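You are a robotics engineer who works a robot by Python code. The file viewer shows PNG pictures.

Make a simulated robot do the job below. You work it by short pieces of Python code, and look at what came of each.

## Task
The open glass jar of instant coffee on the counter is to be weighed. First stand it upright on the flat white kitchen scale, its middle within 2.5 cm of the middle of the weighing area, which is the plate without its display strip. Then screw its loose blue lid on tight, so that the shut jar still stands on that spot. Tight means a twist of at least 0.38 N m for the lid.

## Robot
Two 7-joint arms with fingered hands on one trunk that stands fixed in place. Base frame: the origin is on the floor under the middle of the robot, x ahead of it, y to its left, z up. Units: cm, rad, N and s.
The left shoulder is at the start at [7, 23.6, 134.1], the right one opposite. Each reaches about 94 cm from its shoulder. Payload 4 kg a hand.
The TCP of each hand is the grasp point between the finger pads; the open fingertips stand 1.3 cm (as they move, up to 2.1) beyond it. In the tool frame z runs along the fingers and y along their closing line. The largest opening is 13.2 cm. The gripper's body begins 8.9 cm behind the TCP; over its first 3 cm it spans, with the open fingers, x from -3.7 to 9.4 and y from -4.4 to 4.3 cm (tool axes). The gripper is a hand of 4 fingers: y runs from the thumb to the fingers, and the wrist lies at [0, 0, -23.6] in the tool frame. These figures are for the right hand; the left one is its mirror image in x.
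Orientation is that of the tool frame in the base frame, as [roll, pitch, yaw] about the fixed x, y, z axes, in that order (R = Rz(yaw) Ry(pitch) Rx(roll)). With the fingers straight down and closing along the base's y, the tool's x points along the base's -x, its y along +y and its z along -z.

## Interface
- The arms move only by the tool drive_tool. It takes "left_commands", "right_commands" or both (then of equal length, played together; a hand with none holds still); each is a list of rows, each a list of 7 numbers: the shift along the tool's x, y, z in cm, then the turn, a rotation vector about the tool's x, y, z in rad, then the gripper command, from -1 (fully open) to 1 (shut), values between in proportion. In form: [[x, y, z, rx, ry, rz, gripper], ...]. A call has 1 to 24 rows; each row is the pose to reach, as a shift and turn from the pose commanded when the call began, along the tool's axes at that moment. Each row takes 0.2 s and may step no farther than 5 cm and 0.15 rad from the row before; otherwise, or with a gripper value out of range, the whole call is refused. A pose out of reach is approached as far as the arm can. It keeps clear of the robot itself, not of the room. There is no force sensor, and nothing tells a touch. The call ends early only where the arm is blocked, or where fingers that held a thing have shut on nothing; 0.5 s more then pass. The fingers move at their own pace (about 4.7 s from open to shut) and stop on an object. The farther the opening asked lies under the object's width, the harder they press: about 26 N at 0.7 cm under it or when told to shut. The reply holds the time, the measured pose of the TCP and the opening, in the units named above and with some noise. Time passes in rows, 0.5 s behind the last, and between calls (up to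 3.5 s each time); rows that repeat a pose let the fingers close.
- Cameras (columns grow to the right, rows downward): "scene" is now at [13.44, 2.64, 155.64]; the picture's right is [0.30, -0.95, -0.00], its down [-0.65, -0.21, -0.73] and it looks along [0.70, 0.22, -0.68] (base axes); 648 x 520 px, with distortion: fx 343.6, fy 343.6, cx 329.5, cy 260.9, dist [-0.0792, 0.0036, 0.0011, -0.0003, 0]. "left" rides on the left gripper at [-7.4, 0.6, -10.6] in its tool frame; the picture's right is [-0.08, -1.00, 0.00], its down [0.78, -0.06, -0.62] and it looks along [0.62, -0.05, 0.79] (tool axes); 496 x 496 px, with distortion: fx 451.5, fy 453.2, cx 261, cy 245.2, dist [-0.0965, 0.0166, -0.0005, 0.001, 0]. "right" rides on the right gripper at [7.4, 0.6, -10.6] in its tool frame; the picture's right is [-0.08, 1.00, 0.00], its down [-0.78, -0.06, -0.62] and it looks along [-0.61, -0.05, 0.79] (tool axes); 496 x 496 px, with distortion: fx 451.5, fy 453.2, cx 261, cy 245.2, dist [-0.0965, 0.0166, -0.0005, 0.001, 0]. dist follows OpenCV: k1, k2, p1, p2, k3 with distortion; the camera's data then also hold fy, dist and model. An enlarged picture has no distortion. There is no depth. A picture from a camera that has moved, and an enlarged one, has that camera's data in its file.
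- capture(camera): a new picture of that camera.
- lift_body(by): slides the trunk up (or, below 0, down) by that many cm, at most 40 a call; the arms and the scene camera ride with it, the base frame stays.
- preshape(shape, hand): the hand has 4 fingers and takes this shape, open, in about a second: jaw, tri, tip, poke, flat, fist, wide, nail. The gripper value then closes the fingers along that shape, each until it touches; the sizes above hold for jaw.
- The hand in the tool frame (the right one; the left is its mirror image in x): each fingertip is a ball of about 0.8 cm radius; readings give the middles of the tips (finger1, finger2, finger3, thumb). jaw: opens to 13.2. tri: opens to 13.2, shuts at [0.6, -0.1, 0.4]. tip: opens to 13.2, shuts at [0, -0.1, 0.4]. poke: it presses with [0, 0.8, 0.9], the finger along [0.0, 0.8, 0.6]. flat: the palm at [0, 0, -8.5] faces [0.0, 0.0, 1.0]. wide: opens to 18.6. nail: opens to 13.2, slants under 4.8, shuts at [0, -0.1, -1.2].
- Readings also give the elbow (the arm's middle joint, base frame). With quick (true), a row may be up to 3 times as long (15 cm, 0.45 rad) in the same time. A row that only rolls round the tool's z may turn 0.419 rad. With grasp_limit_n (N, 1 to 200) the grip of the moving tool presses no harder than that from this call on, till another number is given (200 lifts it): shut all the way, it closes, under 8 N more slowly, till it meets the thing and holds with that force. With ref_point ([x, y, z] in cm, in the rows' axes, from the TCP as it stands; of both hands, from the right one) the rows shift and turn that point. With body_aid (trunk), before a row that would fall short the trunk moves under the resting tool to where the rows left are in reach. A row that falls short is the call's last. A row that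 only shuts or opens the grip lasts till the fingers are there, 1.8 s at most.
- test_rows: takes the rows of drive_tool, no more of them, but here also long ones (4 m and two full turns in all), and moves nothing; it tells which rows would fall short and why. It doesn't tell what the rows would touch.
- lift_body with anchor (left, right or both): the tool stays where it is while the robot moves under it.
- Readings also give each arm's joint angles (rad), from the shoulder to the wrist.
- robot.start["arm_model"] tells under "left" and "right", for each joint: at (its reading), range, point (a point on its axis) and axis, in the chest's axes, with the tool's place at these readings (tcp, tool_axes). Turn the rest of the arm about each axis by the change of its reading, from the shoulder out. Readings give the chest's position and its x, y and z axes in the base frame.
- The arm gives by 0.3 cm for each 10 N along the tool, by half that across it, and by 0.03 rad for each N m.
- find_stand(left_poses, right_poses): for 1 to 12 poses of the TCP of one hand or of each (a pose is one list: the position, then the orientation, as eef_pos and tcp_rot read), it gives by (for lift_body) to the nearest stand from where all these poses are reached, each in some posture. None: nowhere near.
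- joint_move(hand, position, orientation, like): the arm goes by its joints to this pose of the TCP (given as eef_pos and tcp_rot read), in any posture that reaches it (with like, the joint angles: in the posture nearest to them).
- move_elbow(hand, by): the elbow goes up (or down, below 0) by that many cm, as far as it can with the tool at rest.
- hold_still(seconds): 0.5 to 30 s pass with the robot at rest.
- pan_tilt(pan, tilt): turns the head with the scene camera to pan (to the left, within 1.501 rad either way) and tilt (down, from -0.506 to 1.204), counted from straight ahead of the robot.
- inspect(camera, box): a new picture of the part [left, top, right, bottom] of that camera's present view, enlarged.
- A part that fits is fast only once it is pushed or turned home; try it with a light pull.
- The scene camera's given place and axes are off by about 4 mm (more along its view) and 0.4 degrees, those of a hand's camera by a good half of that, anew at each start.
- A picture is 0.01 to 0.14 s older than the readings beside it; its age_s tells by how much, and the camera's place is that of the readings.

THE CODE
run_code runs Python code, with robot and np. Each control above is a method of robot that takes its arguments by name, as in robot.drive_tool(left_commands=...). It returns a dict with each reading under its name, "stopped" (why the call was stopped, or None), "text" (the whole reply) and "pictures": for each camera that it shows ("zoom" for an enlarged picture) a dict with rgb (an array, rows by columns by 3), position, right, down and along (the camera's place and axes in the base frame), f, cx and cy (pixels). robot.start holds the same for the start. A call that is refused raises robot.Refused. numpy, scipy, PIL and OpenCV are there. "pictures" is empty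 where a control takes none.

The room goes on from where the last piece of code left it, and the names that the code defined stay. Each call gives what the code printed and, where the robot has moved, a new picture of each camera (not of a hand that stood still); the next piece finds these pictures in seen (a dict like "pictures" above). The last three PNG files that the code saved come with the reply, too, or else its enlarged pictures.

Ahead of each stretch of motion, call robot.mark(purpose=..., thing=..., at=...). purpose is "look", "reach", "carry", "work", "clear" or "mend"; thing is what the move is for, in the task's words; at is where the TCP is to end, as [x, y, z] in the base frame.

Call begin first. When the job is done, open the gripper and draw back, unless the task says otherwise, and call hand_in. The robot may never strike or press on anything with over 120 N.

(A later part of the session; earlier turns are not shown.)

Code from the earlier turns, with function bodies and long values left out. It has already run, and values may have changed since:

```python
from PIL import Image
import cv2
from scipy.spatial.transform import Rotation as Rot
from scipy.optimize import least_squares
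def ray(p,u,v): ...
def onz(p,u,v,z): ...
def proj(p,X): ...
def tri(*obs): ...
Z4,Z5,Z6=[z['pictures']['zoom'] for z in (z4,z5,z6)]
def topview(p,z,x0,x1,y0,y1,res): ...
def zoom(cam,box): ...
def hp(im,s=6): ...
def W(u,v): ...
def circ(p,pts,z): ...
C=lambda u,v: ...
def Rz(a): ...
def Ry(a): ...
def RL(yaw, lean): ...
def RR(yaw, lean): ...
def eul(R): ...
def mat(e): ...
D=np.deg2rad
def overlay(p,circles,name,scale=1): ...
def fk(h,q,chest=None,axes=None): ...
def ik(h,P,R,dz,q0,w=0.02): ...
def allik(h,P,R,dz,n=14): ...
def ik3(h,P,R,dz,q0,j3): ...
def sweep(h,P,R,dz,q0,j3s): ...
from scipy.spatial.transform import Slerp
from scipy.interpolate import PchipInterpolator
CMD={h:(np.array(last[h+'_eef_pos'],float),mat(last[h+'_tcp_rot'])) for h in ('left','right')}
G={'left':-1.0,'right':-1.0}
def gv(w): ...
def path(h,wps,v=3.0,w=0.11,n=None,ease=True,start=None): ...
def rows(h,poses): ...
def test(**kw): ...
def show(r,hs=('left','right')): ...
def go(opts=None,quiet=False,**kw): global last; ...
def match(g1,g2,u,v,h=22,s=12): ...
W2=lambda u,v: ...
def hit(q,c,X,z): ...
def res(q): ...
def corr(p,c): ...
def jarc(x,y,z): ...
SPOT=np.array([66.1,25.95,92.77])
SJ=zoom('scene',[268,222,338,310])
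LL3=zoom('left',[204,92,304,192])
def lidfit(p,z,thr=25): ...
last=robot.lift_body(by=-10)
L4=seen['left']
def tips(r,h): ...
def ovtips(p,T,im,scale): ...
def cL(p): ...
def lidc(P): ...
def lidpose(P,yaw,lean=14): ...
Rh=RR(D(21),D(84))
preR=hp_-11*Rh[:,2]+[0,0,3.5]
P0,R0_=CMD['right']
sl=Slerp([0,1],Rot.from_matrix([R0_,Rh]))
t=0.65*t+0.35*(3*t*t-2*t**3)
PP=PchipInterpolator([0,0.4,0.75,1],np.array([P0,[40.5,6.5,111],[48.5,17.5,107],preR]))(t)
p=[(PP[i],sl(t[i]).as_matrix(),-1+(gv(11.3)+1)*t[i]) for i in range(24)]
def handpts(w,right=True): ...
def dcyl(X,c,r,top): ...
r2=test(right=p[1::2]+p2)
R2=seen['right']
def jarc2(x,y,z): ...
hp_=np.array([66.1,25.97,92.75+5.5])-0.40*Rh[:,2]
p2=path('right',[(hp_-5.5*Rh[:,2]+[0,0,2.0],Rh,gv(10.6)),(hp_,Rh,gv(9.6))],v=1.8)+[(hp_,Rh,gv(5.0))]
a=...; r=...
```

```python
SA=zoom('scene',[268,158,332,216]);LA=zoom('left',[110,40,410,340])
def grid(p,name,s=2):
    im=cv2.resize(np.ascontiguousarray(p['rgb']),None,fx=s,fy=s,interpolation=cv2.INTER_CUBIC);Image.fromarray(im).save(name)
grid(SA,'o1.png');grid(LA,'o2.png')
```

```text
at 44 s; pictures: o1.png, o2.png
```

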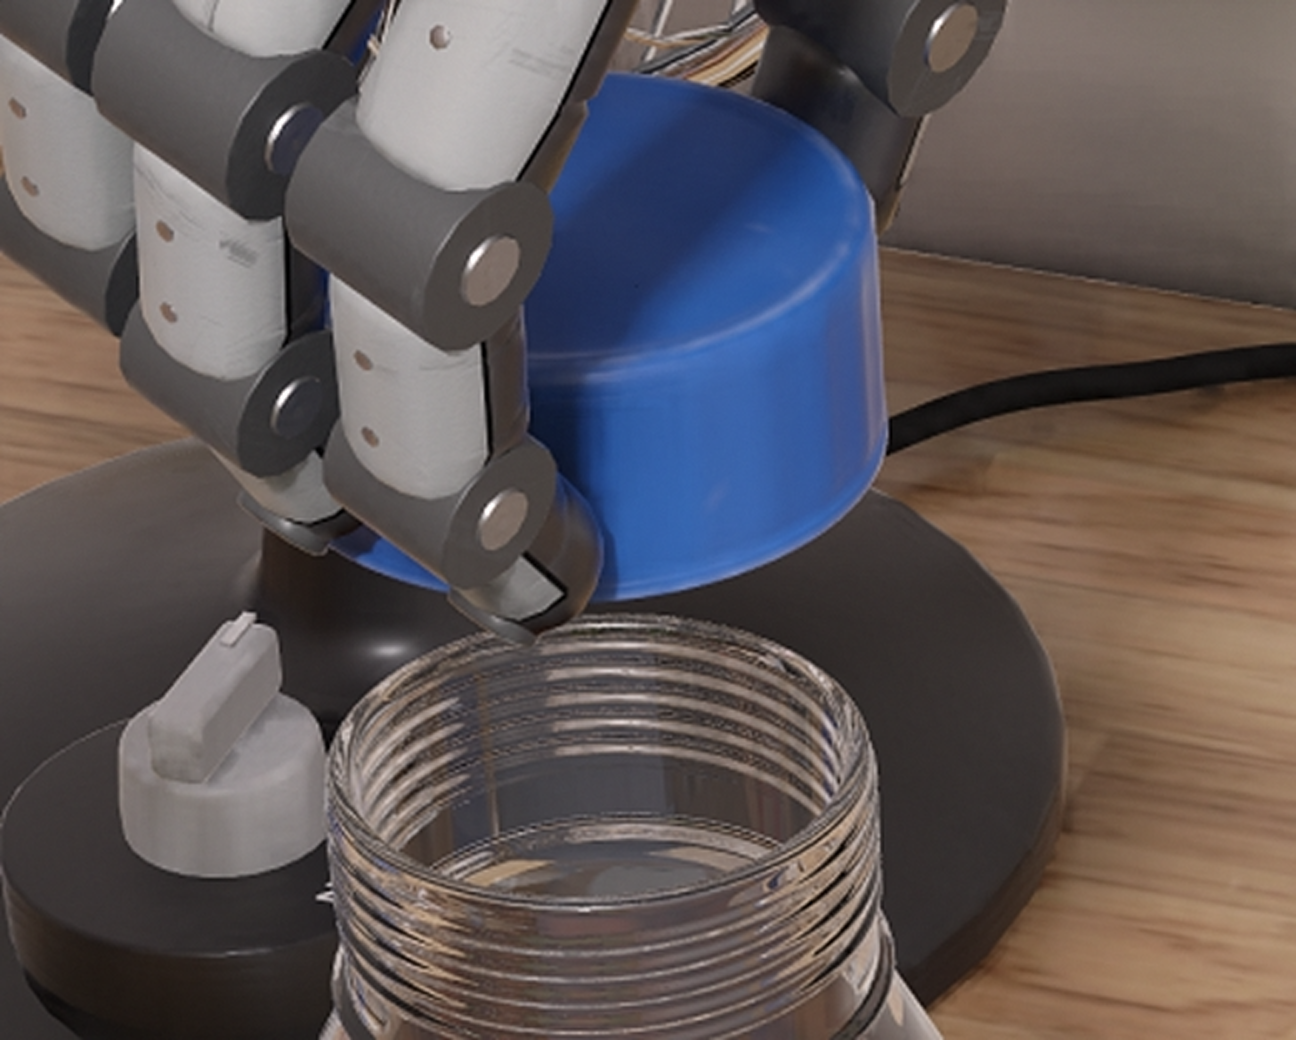

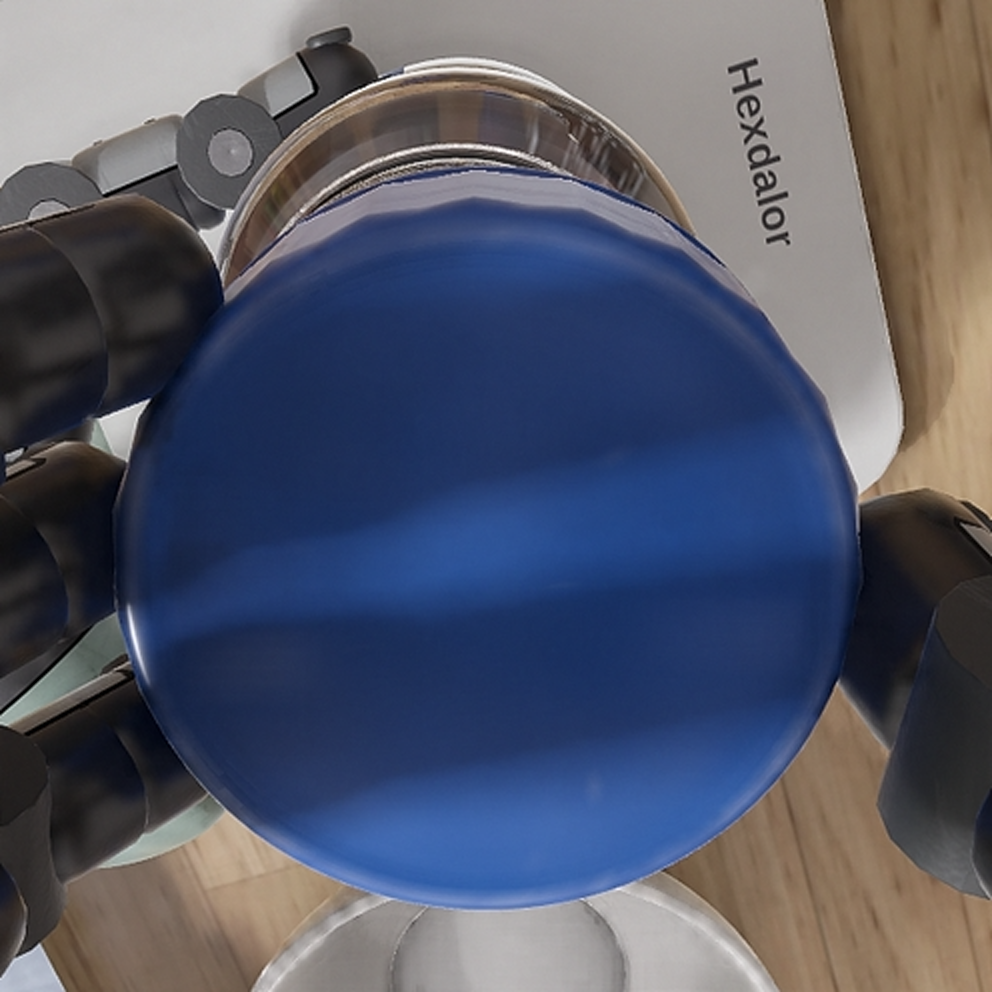

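```python
def lidpts(c,tilt,sh):
    rb,rt,h,fl=sh;R=Rot.from_rotvec([tilt[0],tilt[1],0]).as_matrix();t=np.linspace(0,2*np.pi,120,endpoint=False)
    prof=[(rb,0),(rb,0.12)]+[(rt-fl+fl*np.cos(a),h-fl+fl*np.sin(a)) for a in np.linspace(0,np.pi/2,4)]
    return np.vstack([np.stack([r*np.cos(t),r*np.sin(t),np.full(120,z)],1) for r,z in prof])@R.T+c
from scipy.spatial import ConvexHull
def sil(p,X,pts):
    H=ConvexHull(proj(p,X));e=H.equations
    return (np.array(pts)@e[:,:2].T+e[:,2]).max(1)*np.linalg.norm(X.mean(0)-p['position'])/p['f']
def cont(p,thr=15):
    im=p['rgb'].astype(int);m=((im[...,2]-im[...,0])>thr).astype(np.uint8)
    c=max(cv2.findContours(m,cv2.RETR_EXTERNAL,cv2.CHAIN_APPROX_NONE)[0],key=cv2.contourArea)[:,0];return c[::len(c)//50].astype(float)
V=[(corr(Z4,'S'),cont(Z4,-10)),(corr(Z5,'R'),cont(Z5,5)),(cL(L4),cont(L4)),(cL(LL3),cont(LL3))]
def rs(q):
    return np.concatenate([sil(p,lidpts([q[4+2*i],q[5+2*i],90.95],(0,0),q[:4]),c) for i,(p,c) in enumerate(V)]+[[0.3*(q[3]-0.25)]])
f=least_squares(rs,np.r_[3.22,3.2,2.6,.25,[74.95,-2.1]*4],loss='soft_l1',f_scale=0.02);SH=f.x[:4];print(f.x.round(2),np.median(np.abs(f.fun)))
h2=lambda L:(np.array(L,float)+.5)/2-.5
sa=h2([(610,72),(690,80),(770,104),(830,143),(868,192),(880,300),(887,430),(868,490),(820,537),(750,573),(680,592),(610,600),(440,591),(385,573),(335,551)])
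la=h2([(500,168),(400,180),(310,217),(600,185),(680,230),(250,265),(770,320),(826,400),(858,510),(857,600),(835,685),(790,768),(700,848),(620,886),(490,910),(350,889),(260,841),(170,745),(130,660),(114,570),(122,480),(148,405)])
for nm,LAc in (('cal',cL(LA)),('raw',LA)):
    def rs(q):
        return np.r_[sil(SA,lidpts(q[:3]+q[5:8],q[3:5],SH),sa)/.02,sil(LAc,lidpts(q[:3],q[3:5],SH),la)/.02,q[5:8]/0.15]
    f=least_squares(rs,np.r_[66.1,26,112.8,0,0,0,0,0],loss='soft_l1');print(nm,f.x.round(3),np.sqrt(np.diag(np.linalg.inv(f.jac.T@f.jac))).round(3),np.abs(f.fun).max())
    if nm=='cal': LF=f.x
mo=h2([(328,775),(352,712),(420,660),(620,613),(730,627),(820,672),(868,735),(868,790),(800,858),(690,900),(570,911),(450,893),(365,846)])
for z in (108.9,109.1,109.3): print(z,circ(SA,mo,z))
print('before grip',[circ(SJ,[(229,112),(250,74),(310,55),(365,67),(394,105),(375,143),(315,160),(255,147)],z) for z in (108.9,109.1,109.3)])
print('left cam body',circ(cL(LA),h2([(222,250),(245,190),(300,127),(380,80),(600,108),(660,170),(692,230)]),103.2))
print('left cam collar',circ(cL(LA),h2([(300,207),(345,172),(400,151),(460,143),(520,150),(570,170)]),106.2))
print(tips(last,'left').round(2),tips(last,'right').round(2))
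```

```text
[ 3.15  3.19  2.69  0.22 74.95 -2.04 75.01 -1.99 74.92 -2.12 74.96 -2.02] 0.010524082498985829
cal [ 6.62970e+01  2.62390e+01  1.12901e+02  1.50000e-02 -1.60000e-02
 -2.13000e-01 -1.50000e-01 -1.92000e-01] [0.016 0.014 0.024 0.01  0.008 0.22  0.083 0.14 ] 3.4638139677665847
raw [ 6.60820e+01  2.63050e+01  1.12896e+02  1.60000e-02 -1.30000e-02
 -1.06000e-01 -2.53000e-01 -1.24000e-01] [0.014 0.014 0.024 0.009 0.007 0.16  0.063 0.102] 3.5131188467134624
108.9 (array([65.9 , 26.08,  2.98]), np.float64(0.05))
109.1 (array([65.61, 25.96,  2.96]), np.float64(0.05))
109.3 (array([65.33, 25.83,  2.95]), np.float64(0.05))
before grip [(array([65.94, 25.72,  3.02]), np.float64(0.12)), (array([65.71, 25.62,  3.  ]), np.float64(0.12)), (array([65.49, 25.53,  2.99]), np.float64(0.12))]
left cam body (array([65.97, 26.13,  4.  ]), np.float64(0.03))
left cam collar (array([65.92, 25.91,  3.35]), np.float64(0.01))
[[ 64.1   29.31 114.77]
 [ 62.72  27.48 114.2 ]
 [ 62.4   25.15 113.58]
 [ 69.78  24.53 114.29]] [[ 68.01  22.25 100.65]
 [ 67.68  22.23  98.38]
 [ 67.56  21.95  96.08]
 [ 64.56  30.05  98.41]]
at 44 s; pictures: none, as the robot has not moved
```

```python
Pm=np.array(last['left_eef_pos']);Rm=mat(last['left_tcp_rot'])
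LOFF=Rm.T@(np.array([66.28,26.05,112.88])-Pm);print(LOFF)
def lidmove(dp,rv=(0,0,0),g=None):
    P,R=CMD['left'];c=P+R@LOFF+np.array(dp,float);R2=Rot.from_rotvec(rv).as_matrix()@R
    return c-R2@LOFF,R2,G['left'] if g is None else g
robot.mark(purpose='carry',thing='loose blue lid',at=[65.9,25.9,109.2])
r=go(left=path('left',[lidmove([-0.29,-0.06,-3.4],[-0.012,0.013,0])],n=6));show(r,['right'])
SA=zoom('scene',[268,172,332,230]);LA=zoom('left',[110,40,410,340]);grid(SA,'o1.png');grid(LA,'o2.png')
grid(zoom('scene',[255,275,305,310]),'o3.png',1)
```

```text
[ 0.28735427 -0.03888532  1.81430853]
t 45.6 stopped None chest [0.5, 0.04, 124.07]
left [ 65.92  25.96 111.38] dP [-0.03  0.11 -0.21] dR [ 0.0037  0.0023 -0.0017] w 5.41 q [2.251, 0.208, -2.435, 1.178, -1.344, 0.658, -1.206] elb [35.22, 28.8, 143.66]
t 45.6 stopped None chest [0.5, 0.04, 124.07]
right [65.85 25.56 98.44] dP [ 0.12 -0.27  0.15] dR [-0.0025  0.0012  0.002 ] w 6.65 q [1.094, -0.131, -1.827, 1.265, 0.749, -0.97, 2.578] elb [36.74, -15.62, 107.71]
at 46 s; pictures: scene, left, o1.png, o2.png, o3.png
```

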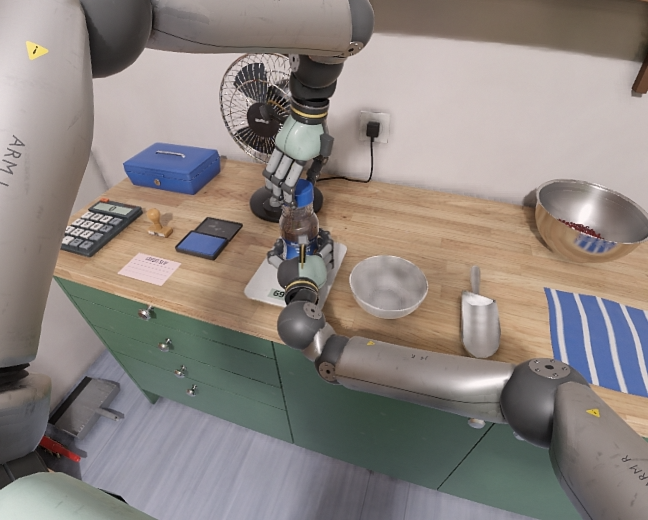

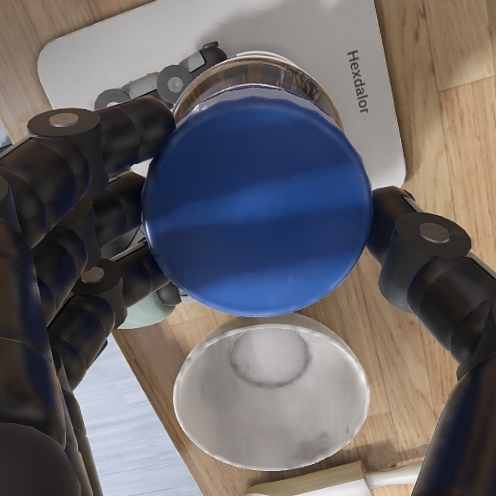

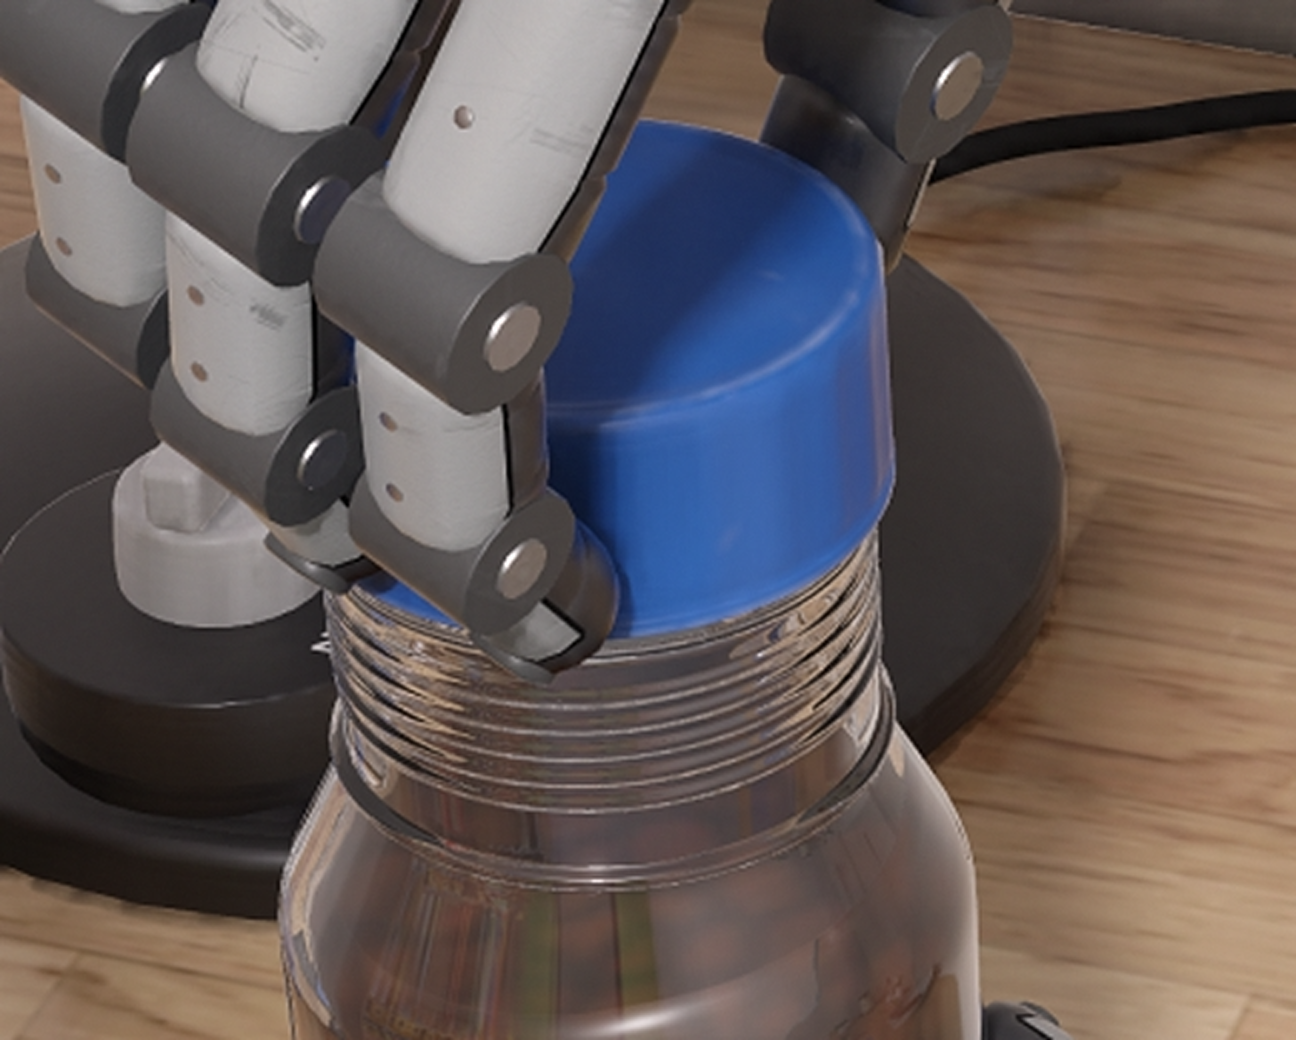

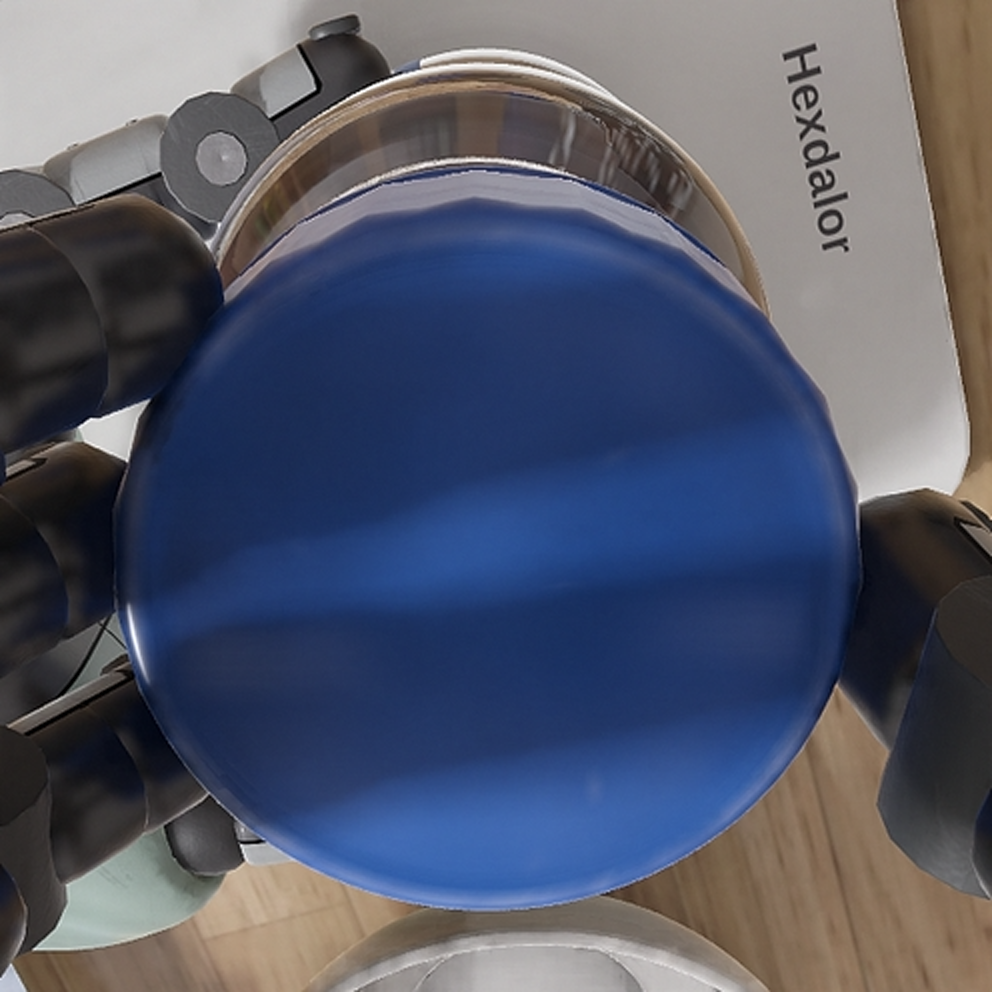

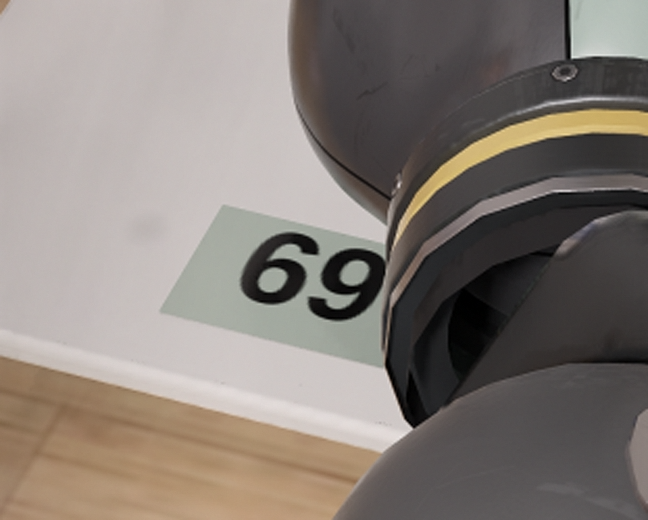

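```python
sa=h2([(645,120),(710,128),(775,150),(835,187),(877,240),(889,350),(895,470),(878,525),(830,571),(760,607),(690,629),(625,638),(455,625),(410,612),(365,591)])
def rs(q): return np.r_[sil(SA,lidpts(q[:3]+q[5:8],q[3:5],SH),sa)/.02,sil(cL(LA),lidpts(q[:3],q[3:5],SH),la)/.02,q[5:8]/0.15]
f=least_squares(rs,np.r_[66.1,26,109.5,0,0,0,0,0],loss='soft_l1');print(f.x.round(3),(f.x[:3]+f.x[5:]).round(2))
jb=circ(cL(LA),h2([(215,245),(250,185),(310,127),(385,85),(620,113),(690,165),(745,240),(766,300)]),103.2);print(jb)
d=f.x[:2]-jb[0][:2];print(d)
if np.linalg.norm(d)<0.2:
    r=go(left=path('left',[lidmove([-d[0]*0.5,-d[1]*0.3,-2.0])],n=7));show(r,['right']);print(r['left_fingertips'])
    SA=zoom('scene',[268,172,332,230]);LA=zoom('left',[110,40,410,340]);grid(SA,'o1.png');grid(LA,'o2.png')
    grid(zoom('scene',[255,275,305,310]),'o3.png',1)
```

```text
[ 6.59740e+01  2.61010e+01  1.09412e+02  8.00000e-03  6.00000e-03
 -1.30000e-01 -8.20000e-02 -9.30000e-02] [ 65.84  26.02 109.32]
(array([65.77, 25.78,  4.09]), np.float64(0.05))
[0.20402481 0.32113307]
at 46 s; pictures: none, as the robot has not moved
```

```python
def look(r=None):
    global SA,LA
    SA=zoom('scene',[262,172,336,232]);LA=zoom('left',[110,40,410,340]);dd=zoom('scene',[255,275,305,310])
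    grid(SA,'o1.png',1.5);Image.fromarray(np.hstack([LA['rgb'],dd['rgb'][:496]])).save('o2.png')
r=go(left=path('left',[lidmove([-0.11,-0.09,-0.15]),lidmove([-0.11,-0.09,-1.7])],n=7,v=0.5));show(r,['right']);print(r['left_fingertips']);look()
```

```text
t 47.4 stopped None chest [0.49, 0.04, 124.06]
left [ 65.83  25.72 109.79] dP [-0.01 -0.04 -0.1 ] dR [-0.0016  0.0054  0.0005] w 5.41 q [2.232, 0.229, -2.417, 1.211, -1.323, 0.623, -1.169] elb [35.88, 29.28, 143.11]
t 47.4 stopped None chest [0.49, 0.04, 124.06]
right [65.84 25.55 98.44] dP [ 0.11 -0.28  0.15] dR [-0.0029  0.0043  0.0019] w 6.65 q [1.093, -0.131, -1.827, 1.267, 0.749, -0.969, 2.578] elb [36.74, -15.62, 107.71]
[[-2.27, 3.08, 0.49], [-0.06, 3.79, 0.53], [2.31, 3.24, 0.58], [0.07, -3.86, 0.43]]
at 47 s; pictures: scene, left, o1.png, o2.png
```

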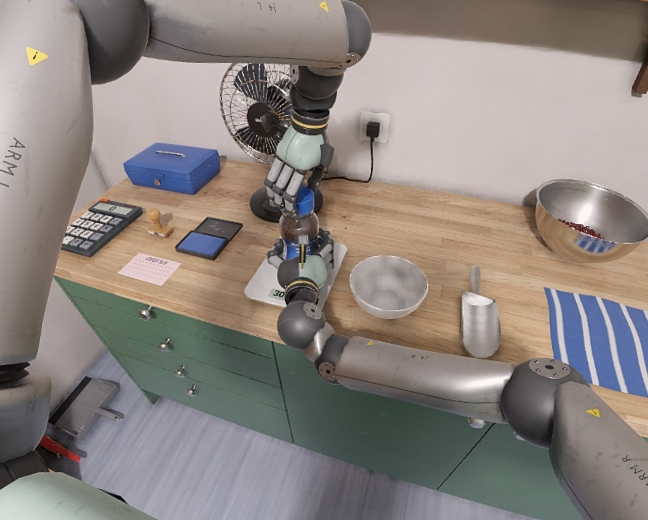

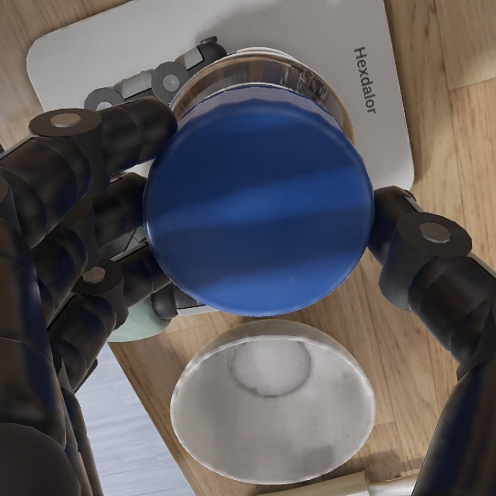

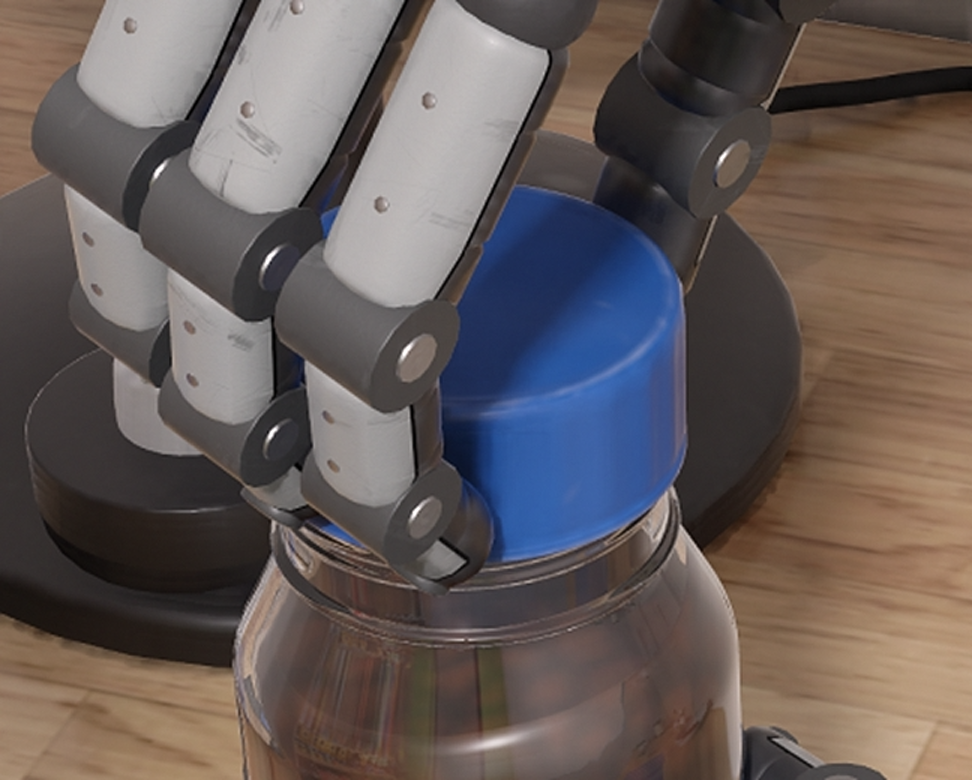

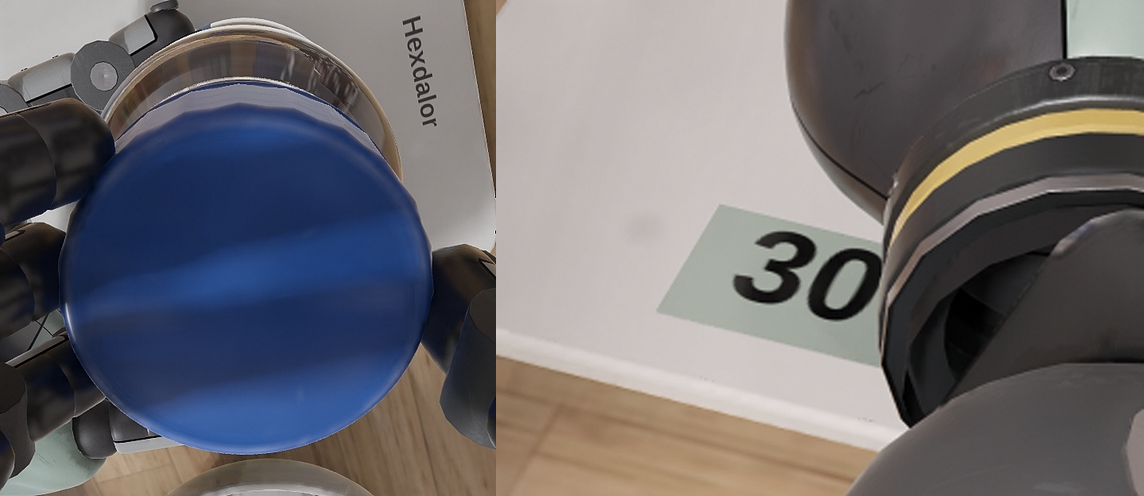

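```python
pr=path('right',[(CMD['right'][0]+[0,0,-0.08],CMD['right'][1],G['right'])],n=4)
r=go(left=path('left',[lidmove([0,0,-0.75])],n=4),right=pr);print(r['left_fingertips']);look()
```

```text
t 48.5 stopped None chest [0.43, 0.02, 124.08]
left [ 65.77  25.94 109.12] dP [-0.07  0.18 -0.02] dR [-0.003   0.0018  0.0016] w 5.42 q [2.222, 0.237, -2.412, 1.222, -1.312, 0.607, -1.159] elb [35.65, 29.65, 143.1]
right [65.71 25.66 98.44] dP [-0.02 -0.17  0.23] dR [ 0.0023  0.0031 -0.0001] w 6.65 q [1.089, -0.136, -1.827, 1.26, 0.756, -0.967, 2.578] elb [36.72, -15.95, 107.71]
[[-2.31, 3.21, 0.52], [-0.06, 3.79, 0.53], [2.31, 3.24, 0.58], [0.07, -3.86, 0.43]]
at 49 s; pictures: scene, left, o1.png, o2.png
```

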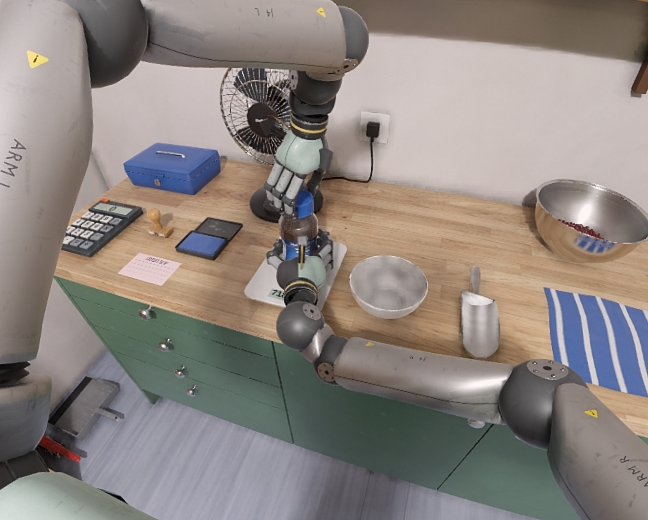

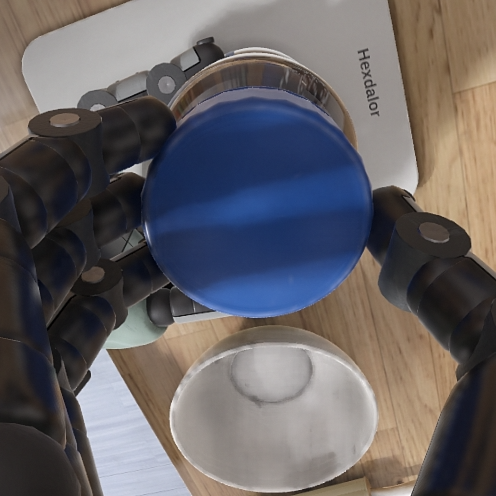

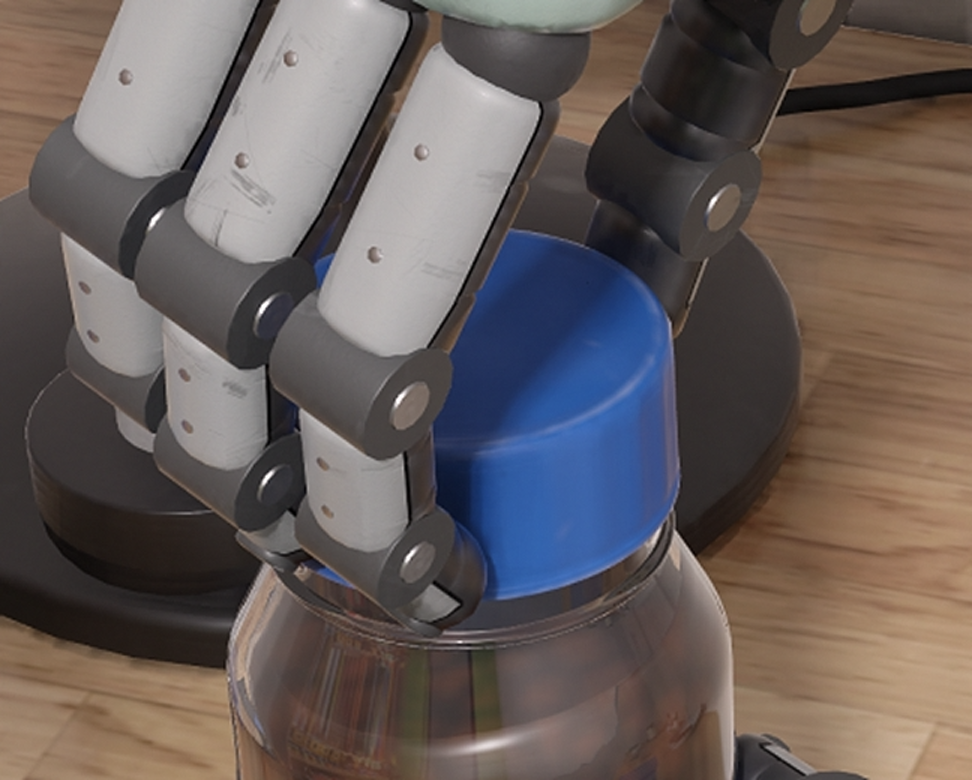

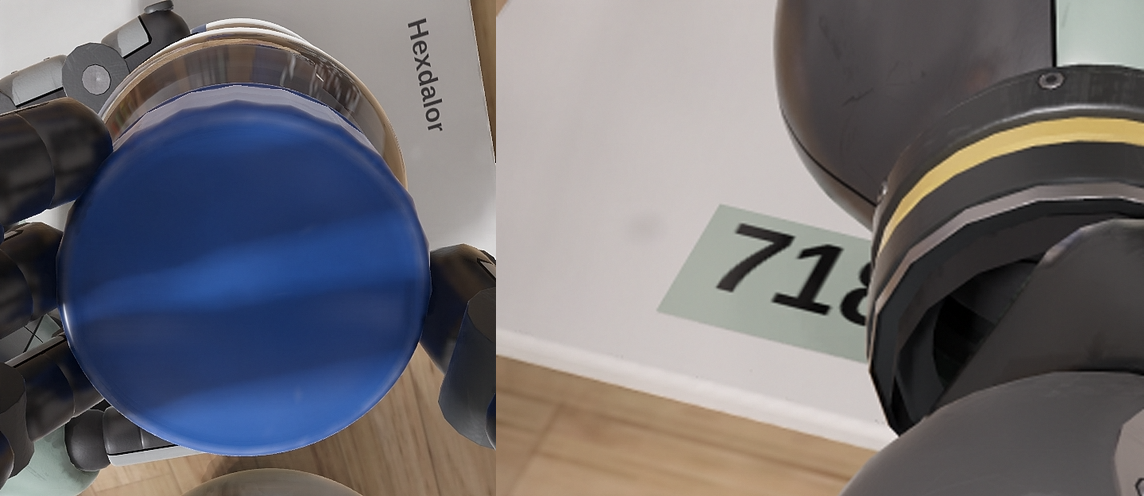

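```python
n=15;t=np.arange(1,n+1)/n;t=0.6*t+0.4*(3*t*t-2*t**3)
p=[lidmove([0,0,-0.12*min(1,s*6)-0.09*s],[0,0,-1.7*s]) for s in t]
r=test(left=p)
if r['text'].startswith('every'):
    robot.mark(purpose='work',thing='blue lid',at=p[-1][0].tolist())
    RB=robot.capture(camera='right')['pictures']['right']
    r=go(left=p);show(r,['right']);print(r['left_fingertips'],r['right_fingertips']);look()
    RA=robot.capture(camera='right')['pictures']['right'];Image.fromarray(np.hstack([RB['rgb'],RA['rgb']])).save('o3.png')
```

```text
every row is in reach
left fingertips at the last pose, as now bent (base frame): [[69.4, 27.7, 108.9], [67.8, 29.3, 108.4], [65.5, 29.9, 107.8], [64.1, 22.7, 108.4]]
t 52.1 stopped None chest [0.34, 0.2, 124.05]
left [ 65.65  26.1  109.02] dP [-0.16  0.14  0.09] dR [-0.0062  0.0061  0.0043] w 5.42 q [2.251, 0.574, -2.276, 1.44, -1.107, 0.52, -2.777] elb [32.12, 40.57, 141.8]
t 52.1 stopped None chest [0.34, 0.2, 124.05]
right [65.76 25.66 98.45] dP [ 0.03 -0.17  0.24] dR [ 0.0033  0.0034 -0.0042] w 6.65 q [1.087, -0.136, -1.826, 1.257, 0.754, -0.967, 2.58] elb [36.63, -15.78, 107.68]
[[-2.31, 3.21, 0.52], [-0.06, 3.79, 0.53], [2.31, 3.24, 0.58], [0.07, -3.86, 0.43]] [[2.34, 3.89, 0.5], [0.02, 3.8, 0.47], [-2.29, 4.02, 0.51], [0.04, -4.62, 0.38]]
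at 52 s; pictures: scene, left, o1.png, o2.png, o3.png
```

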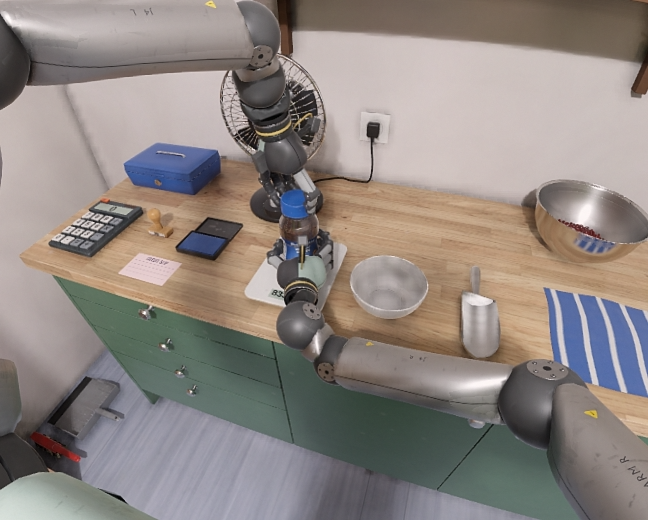

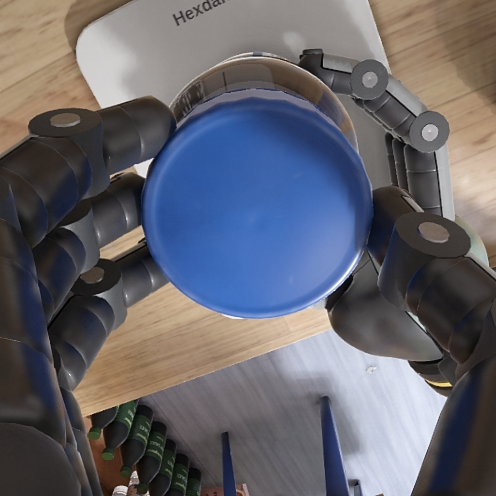

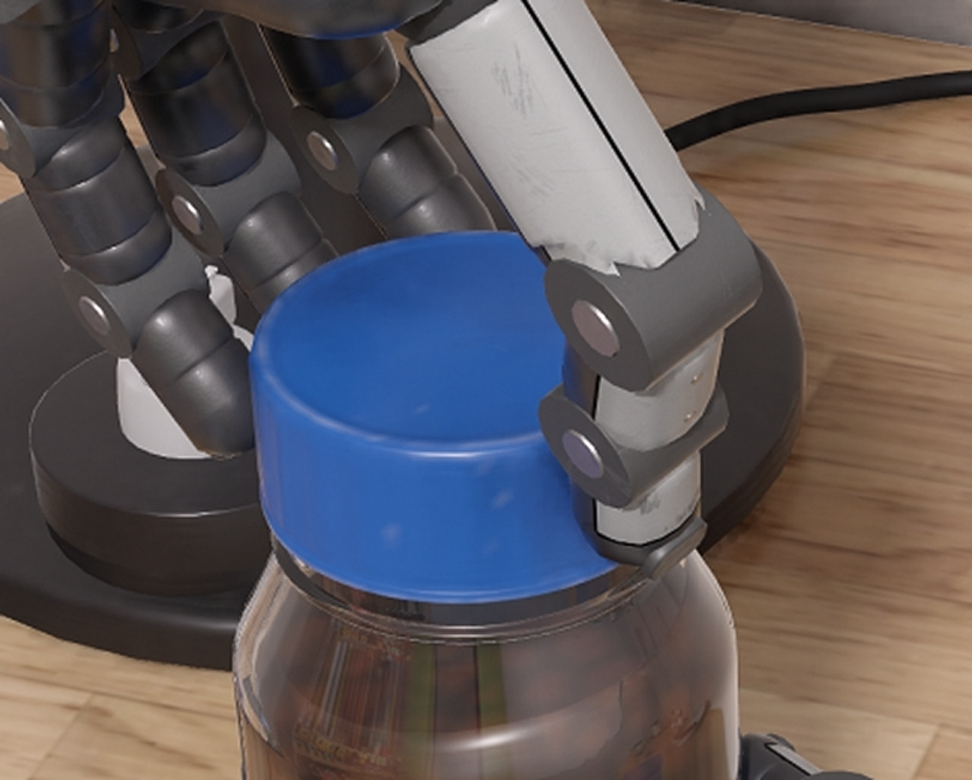

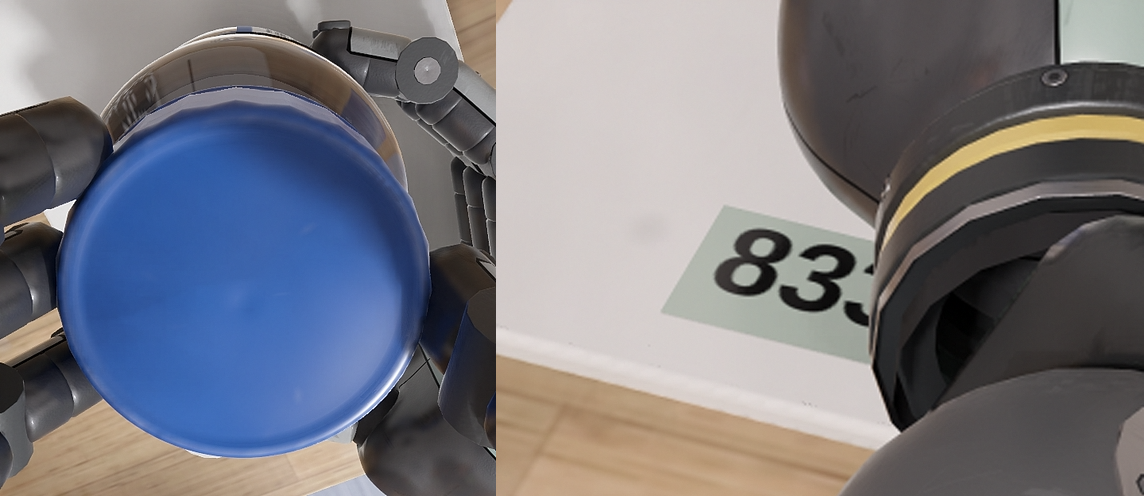

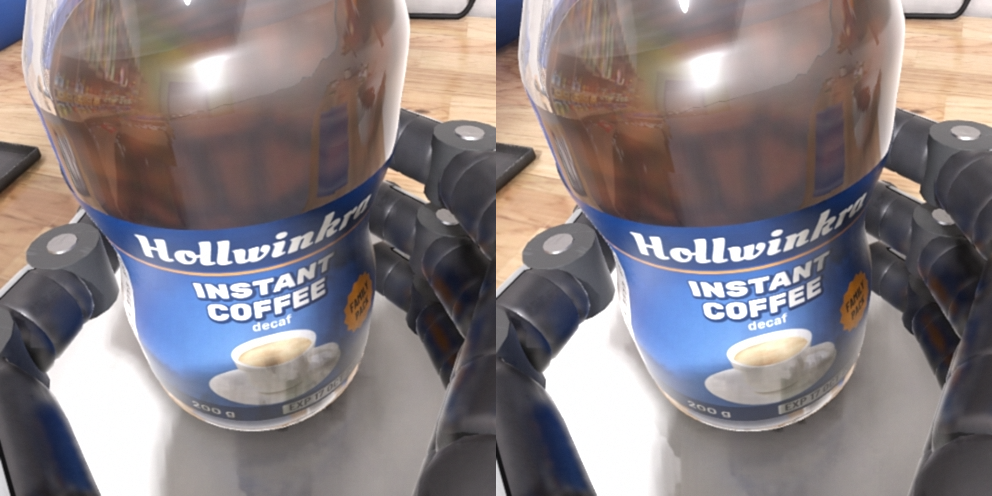

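```python
Pm=np.array(last['left_eef_pos']);Rm=mat(last['left_tcp_rot']);cm=Pm+Rm@LOFF;cc=CMD['left'][0]+CMD['left'][1]@LOFF;print(cm,cc)
AX=np.array([65.88,26.04])   # command frame
go_=gv(8.3)
P0,R0_=CMD['left'];Pv=np.r_[AX,109.7];Rv=RL(-0.15,0)
G0=G['left'];G['left']=go_
p1=[(P0,R0_,go_)]+path('left',[(Pv,Rv,go_)],n=4,ease=False);G['left']=G0
def rollrows(ang,n,dz,g,e=0.4):
    t=np.arange(1,n+1)/n;t=(1-e)*t+e*(3*t*t-2*t**3)
    return [[0,0,float(dz*s),0,0,float(ang*s),g] for s in t]
def goroll(rw,**o):
    global last
    r=robot.drive_tool(left_commands=rw,**o);P,R=CMD['left'];a=np.array(rw[-1])
    CMD['left']=(P+R@a[:3],R@Rot.from_rotvec(a[3:6]).as_matrix());G['left']=a[6];last=r;show(r)
    if r['stopped']:print(r['text'])
    return r
r=test(left=p1+[(Pv,RL(y,0),go_) for y in (1,2,3,4,5.1)])
if r['text'].startswith('every'):
    robot.mark(purpose='reach',thing='blue lid, for the next turn',at=[65.9,26.05,109.1])
    go(left=p1)
    rw=rollrows(-5.25,16,0,go_);rw+=[[0,0,0.55,0,0,-5.25,go_],[0,0,0.55,0,0,-5.25,gv(4.0)]]
    r=robot.test_rows(left_commands=rw);print(r['text'])
    if r['text'].startswith('every'):
        r=goroll(rw,grasp_limit_n=26);print(r['left_fingertips']);look()
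```

```text
[ 65.74227696  26.00468978 107.18746053] [ 65.91306239  25.87384211 107.10006689]
left hand would fall short: row 8, 9, 10 (row 8: joint 3, 7 at its end (1 is at the shoulder); short by 0.3 cm and 2.461 rad; another posture of the arm reaches the last pose; with body_aid the robot looks for a place from which the rows are in reach)
left fingertips at the last pose, as now bent (base frame): [[69.7, 25.2, 109.1], [69.4, 27.6, 109.1], [68.0, 29.5, 109.1], [62.4, 24.7, 109.2]]
at 52 s; pictures: scene
```

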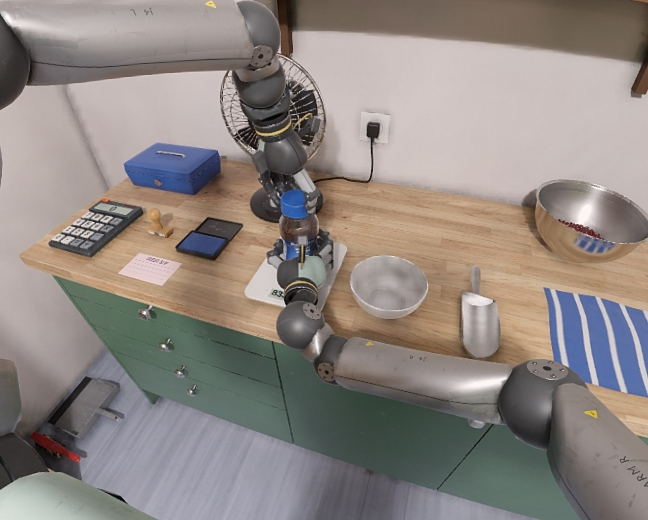

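```python
AX=np.array([65.82,25.95]);Pv=np.r_[AX,109.85]
G0=G['left'];G['left']=go_
p1=[(P0,R0_,go_)]+path('left',[(Pv,Rv,go_)],n=4,ease=False);G['left']=G0
r=test(left=p1+[(Pv,RL(y,0),go_) for y in (1,2)])
if r['text'].startswith('every'):
    robot.mark(purpose='reach',thing='blue lid, for the next turn',at=[65.8,26.0,109.1])
    go(left=p1)
    rw=rollrows(-5.25,16,0,go_);rw[-2][2]=0.1;rw[-1][2]=0.35;rw+=[[0,0,0.55,0,0,-5.25,go_],[0,0,0.55,0,0,-5.25,gv(4.0)]]
    r=robot.test_rows(left_commands=rw);print(r['text'])
    if r['text'].startswith('every') and last['left_gripper_width']>8 and not last['stopped']:
        r=goroll(rw,grasp_limit_n=26);print(r['left_fingertips']);look()
```

```text
every row is in reach
left fingertips at the last pose, as now bent (base frame): [[62.0, 26.8, 109.2], [62.4, 24.4, 109.2], [63.9, 22.6, 109.2], [69.3, 27.6, 109.3]]
t 55.3 stopped None chest [0.5, 0.25, 124.09]
left [ 65.81  25.99 109.49] dP [-0.01  0.04 -0.36] dR [ 0.0014 -0.0012  0.0014] w 8.26 q [2.175, 0.307, -2.37, 1.077, -1.346, 0.771, -2.667] elb [36.22, 31.97, 141.5]
every row is in reach
left fingertips at the last pose, as now bent (base frame): [[71.2, 25.8, 108.7], [70.5, 27.9, 108.7], [69.5, 30.0, 108.7], [61.1, 24.1, 108.8]]
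Traceback (most recent call last):
  File "code37", line 12, in <module>
    r=goroll(rw,grasp_limit_n=26);print(r['left_fingertips']);look()
  File "code36", line 13, in goroll
    r=robot.drive_tool(left_commands=rw,**o);P,R=CMD['left'];a=np.array(rw[-1])
Refused: row 16 steps farther than a row can; nothing moved
at 55 s; pictures: scene, left
```

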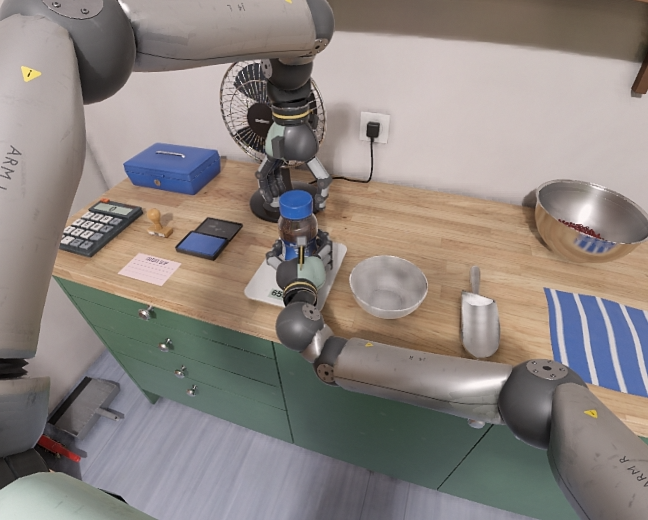

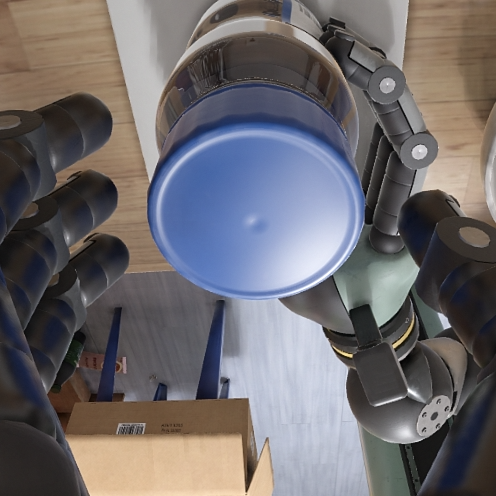

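```python
SB=zoom('scene',[262,172,336,232]);LB=zoom('left',[110,40,410,340])
def fitlid(SB,LB,z0=107.1,name='o1.png'):
    sa=cont(SB,35);la=cont(LB,12)
    def rs(q): return np.r_[sil(SB,lidpts(q[:3]+q[5:8],q[3:5],SH),sa)/.02,sil(cL(LB),lidpts(q[:3],q[3:5],SH),la)/.02,q[5:8]/0.1]
    f=least_squares(rs,np.r_[65.8,26,z0,0,0,0,0,0],loss='soft_l1');f=least_squares(rs,f.x,loss='cauchy');print(f.x.round(3),(f.x[:3]+f.x[5:]).round(2),np.median(np.abs(f.fun)));return f.x
q=fitlid(SB,LB);grid(SB,'o1.png',1.5);grid(LB,'o2.png',1.5)
```

```text
[ 6.57210e+01  2.59200e+01  1.07073e+02 -9.00000e-03  6.00000e-03
 -4.93000e-01  1.43000e-01 -1.00000e-03] [ 65.23  26.06 107.07] 0.8466815880435039
at 55 s; pictures: o1.png, o2.png
```

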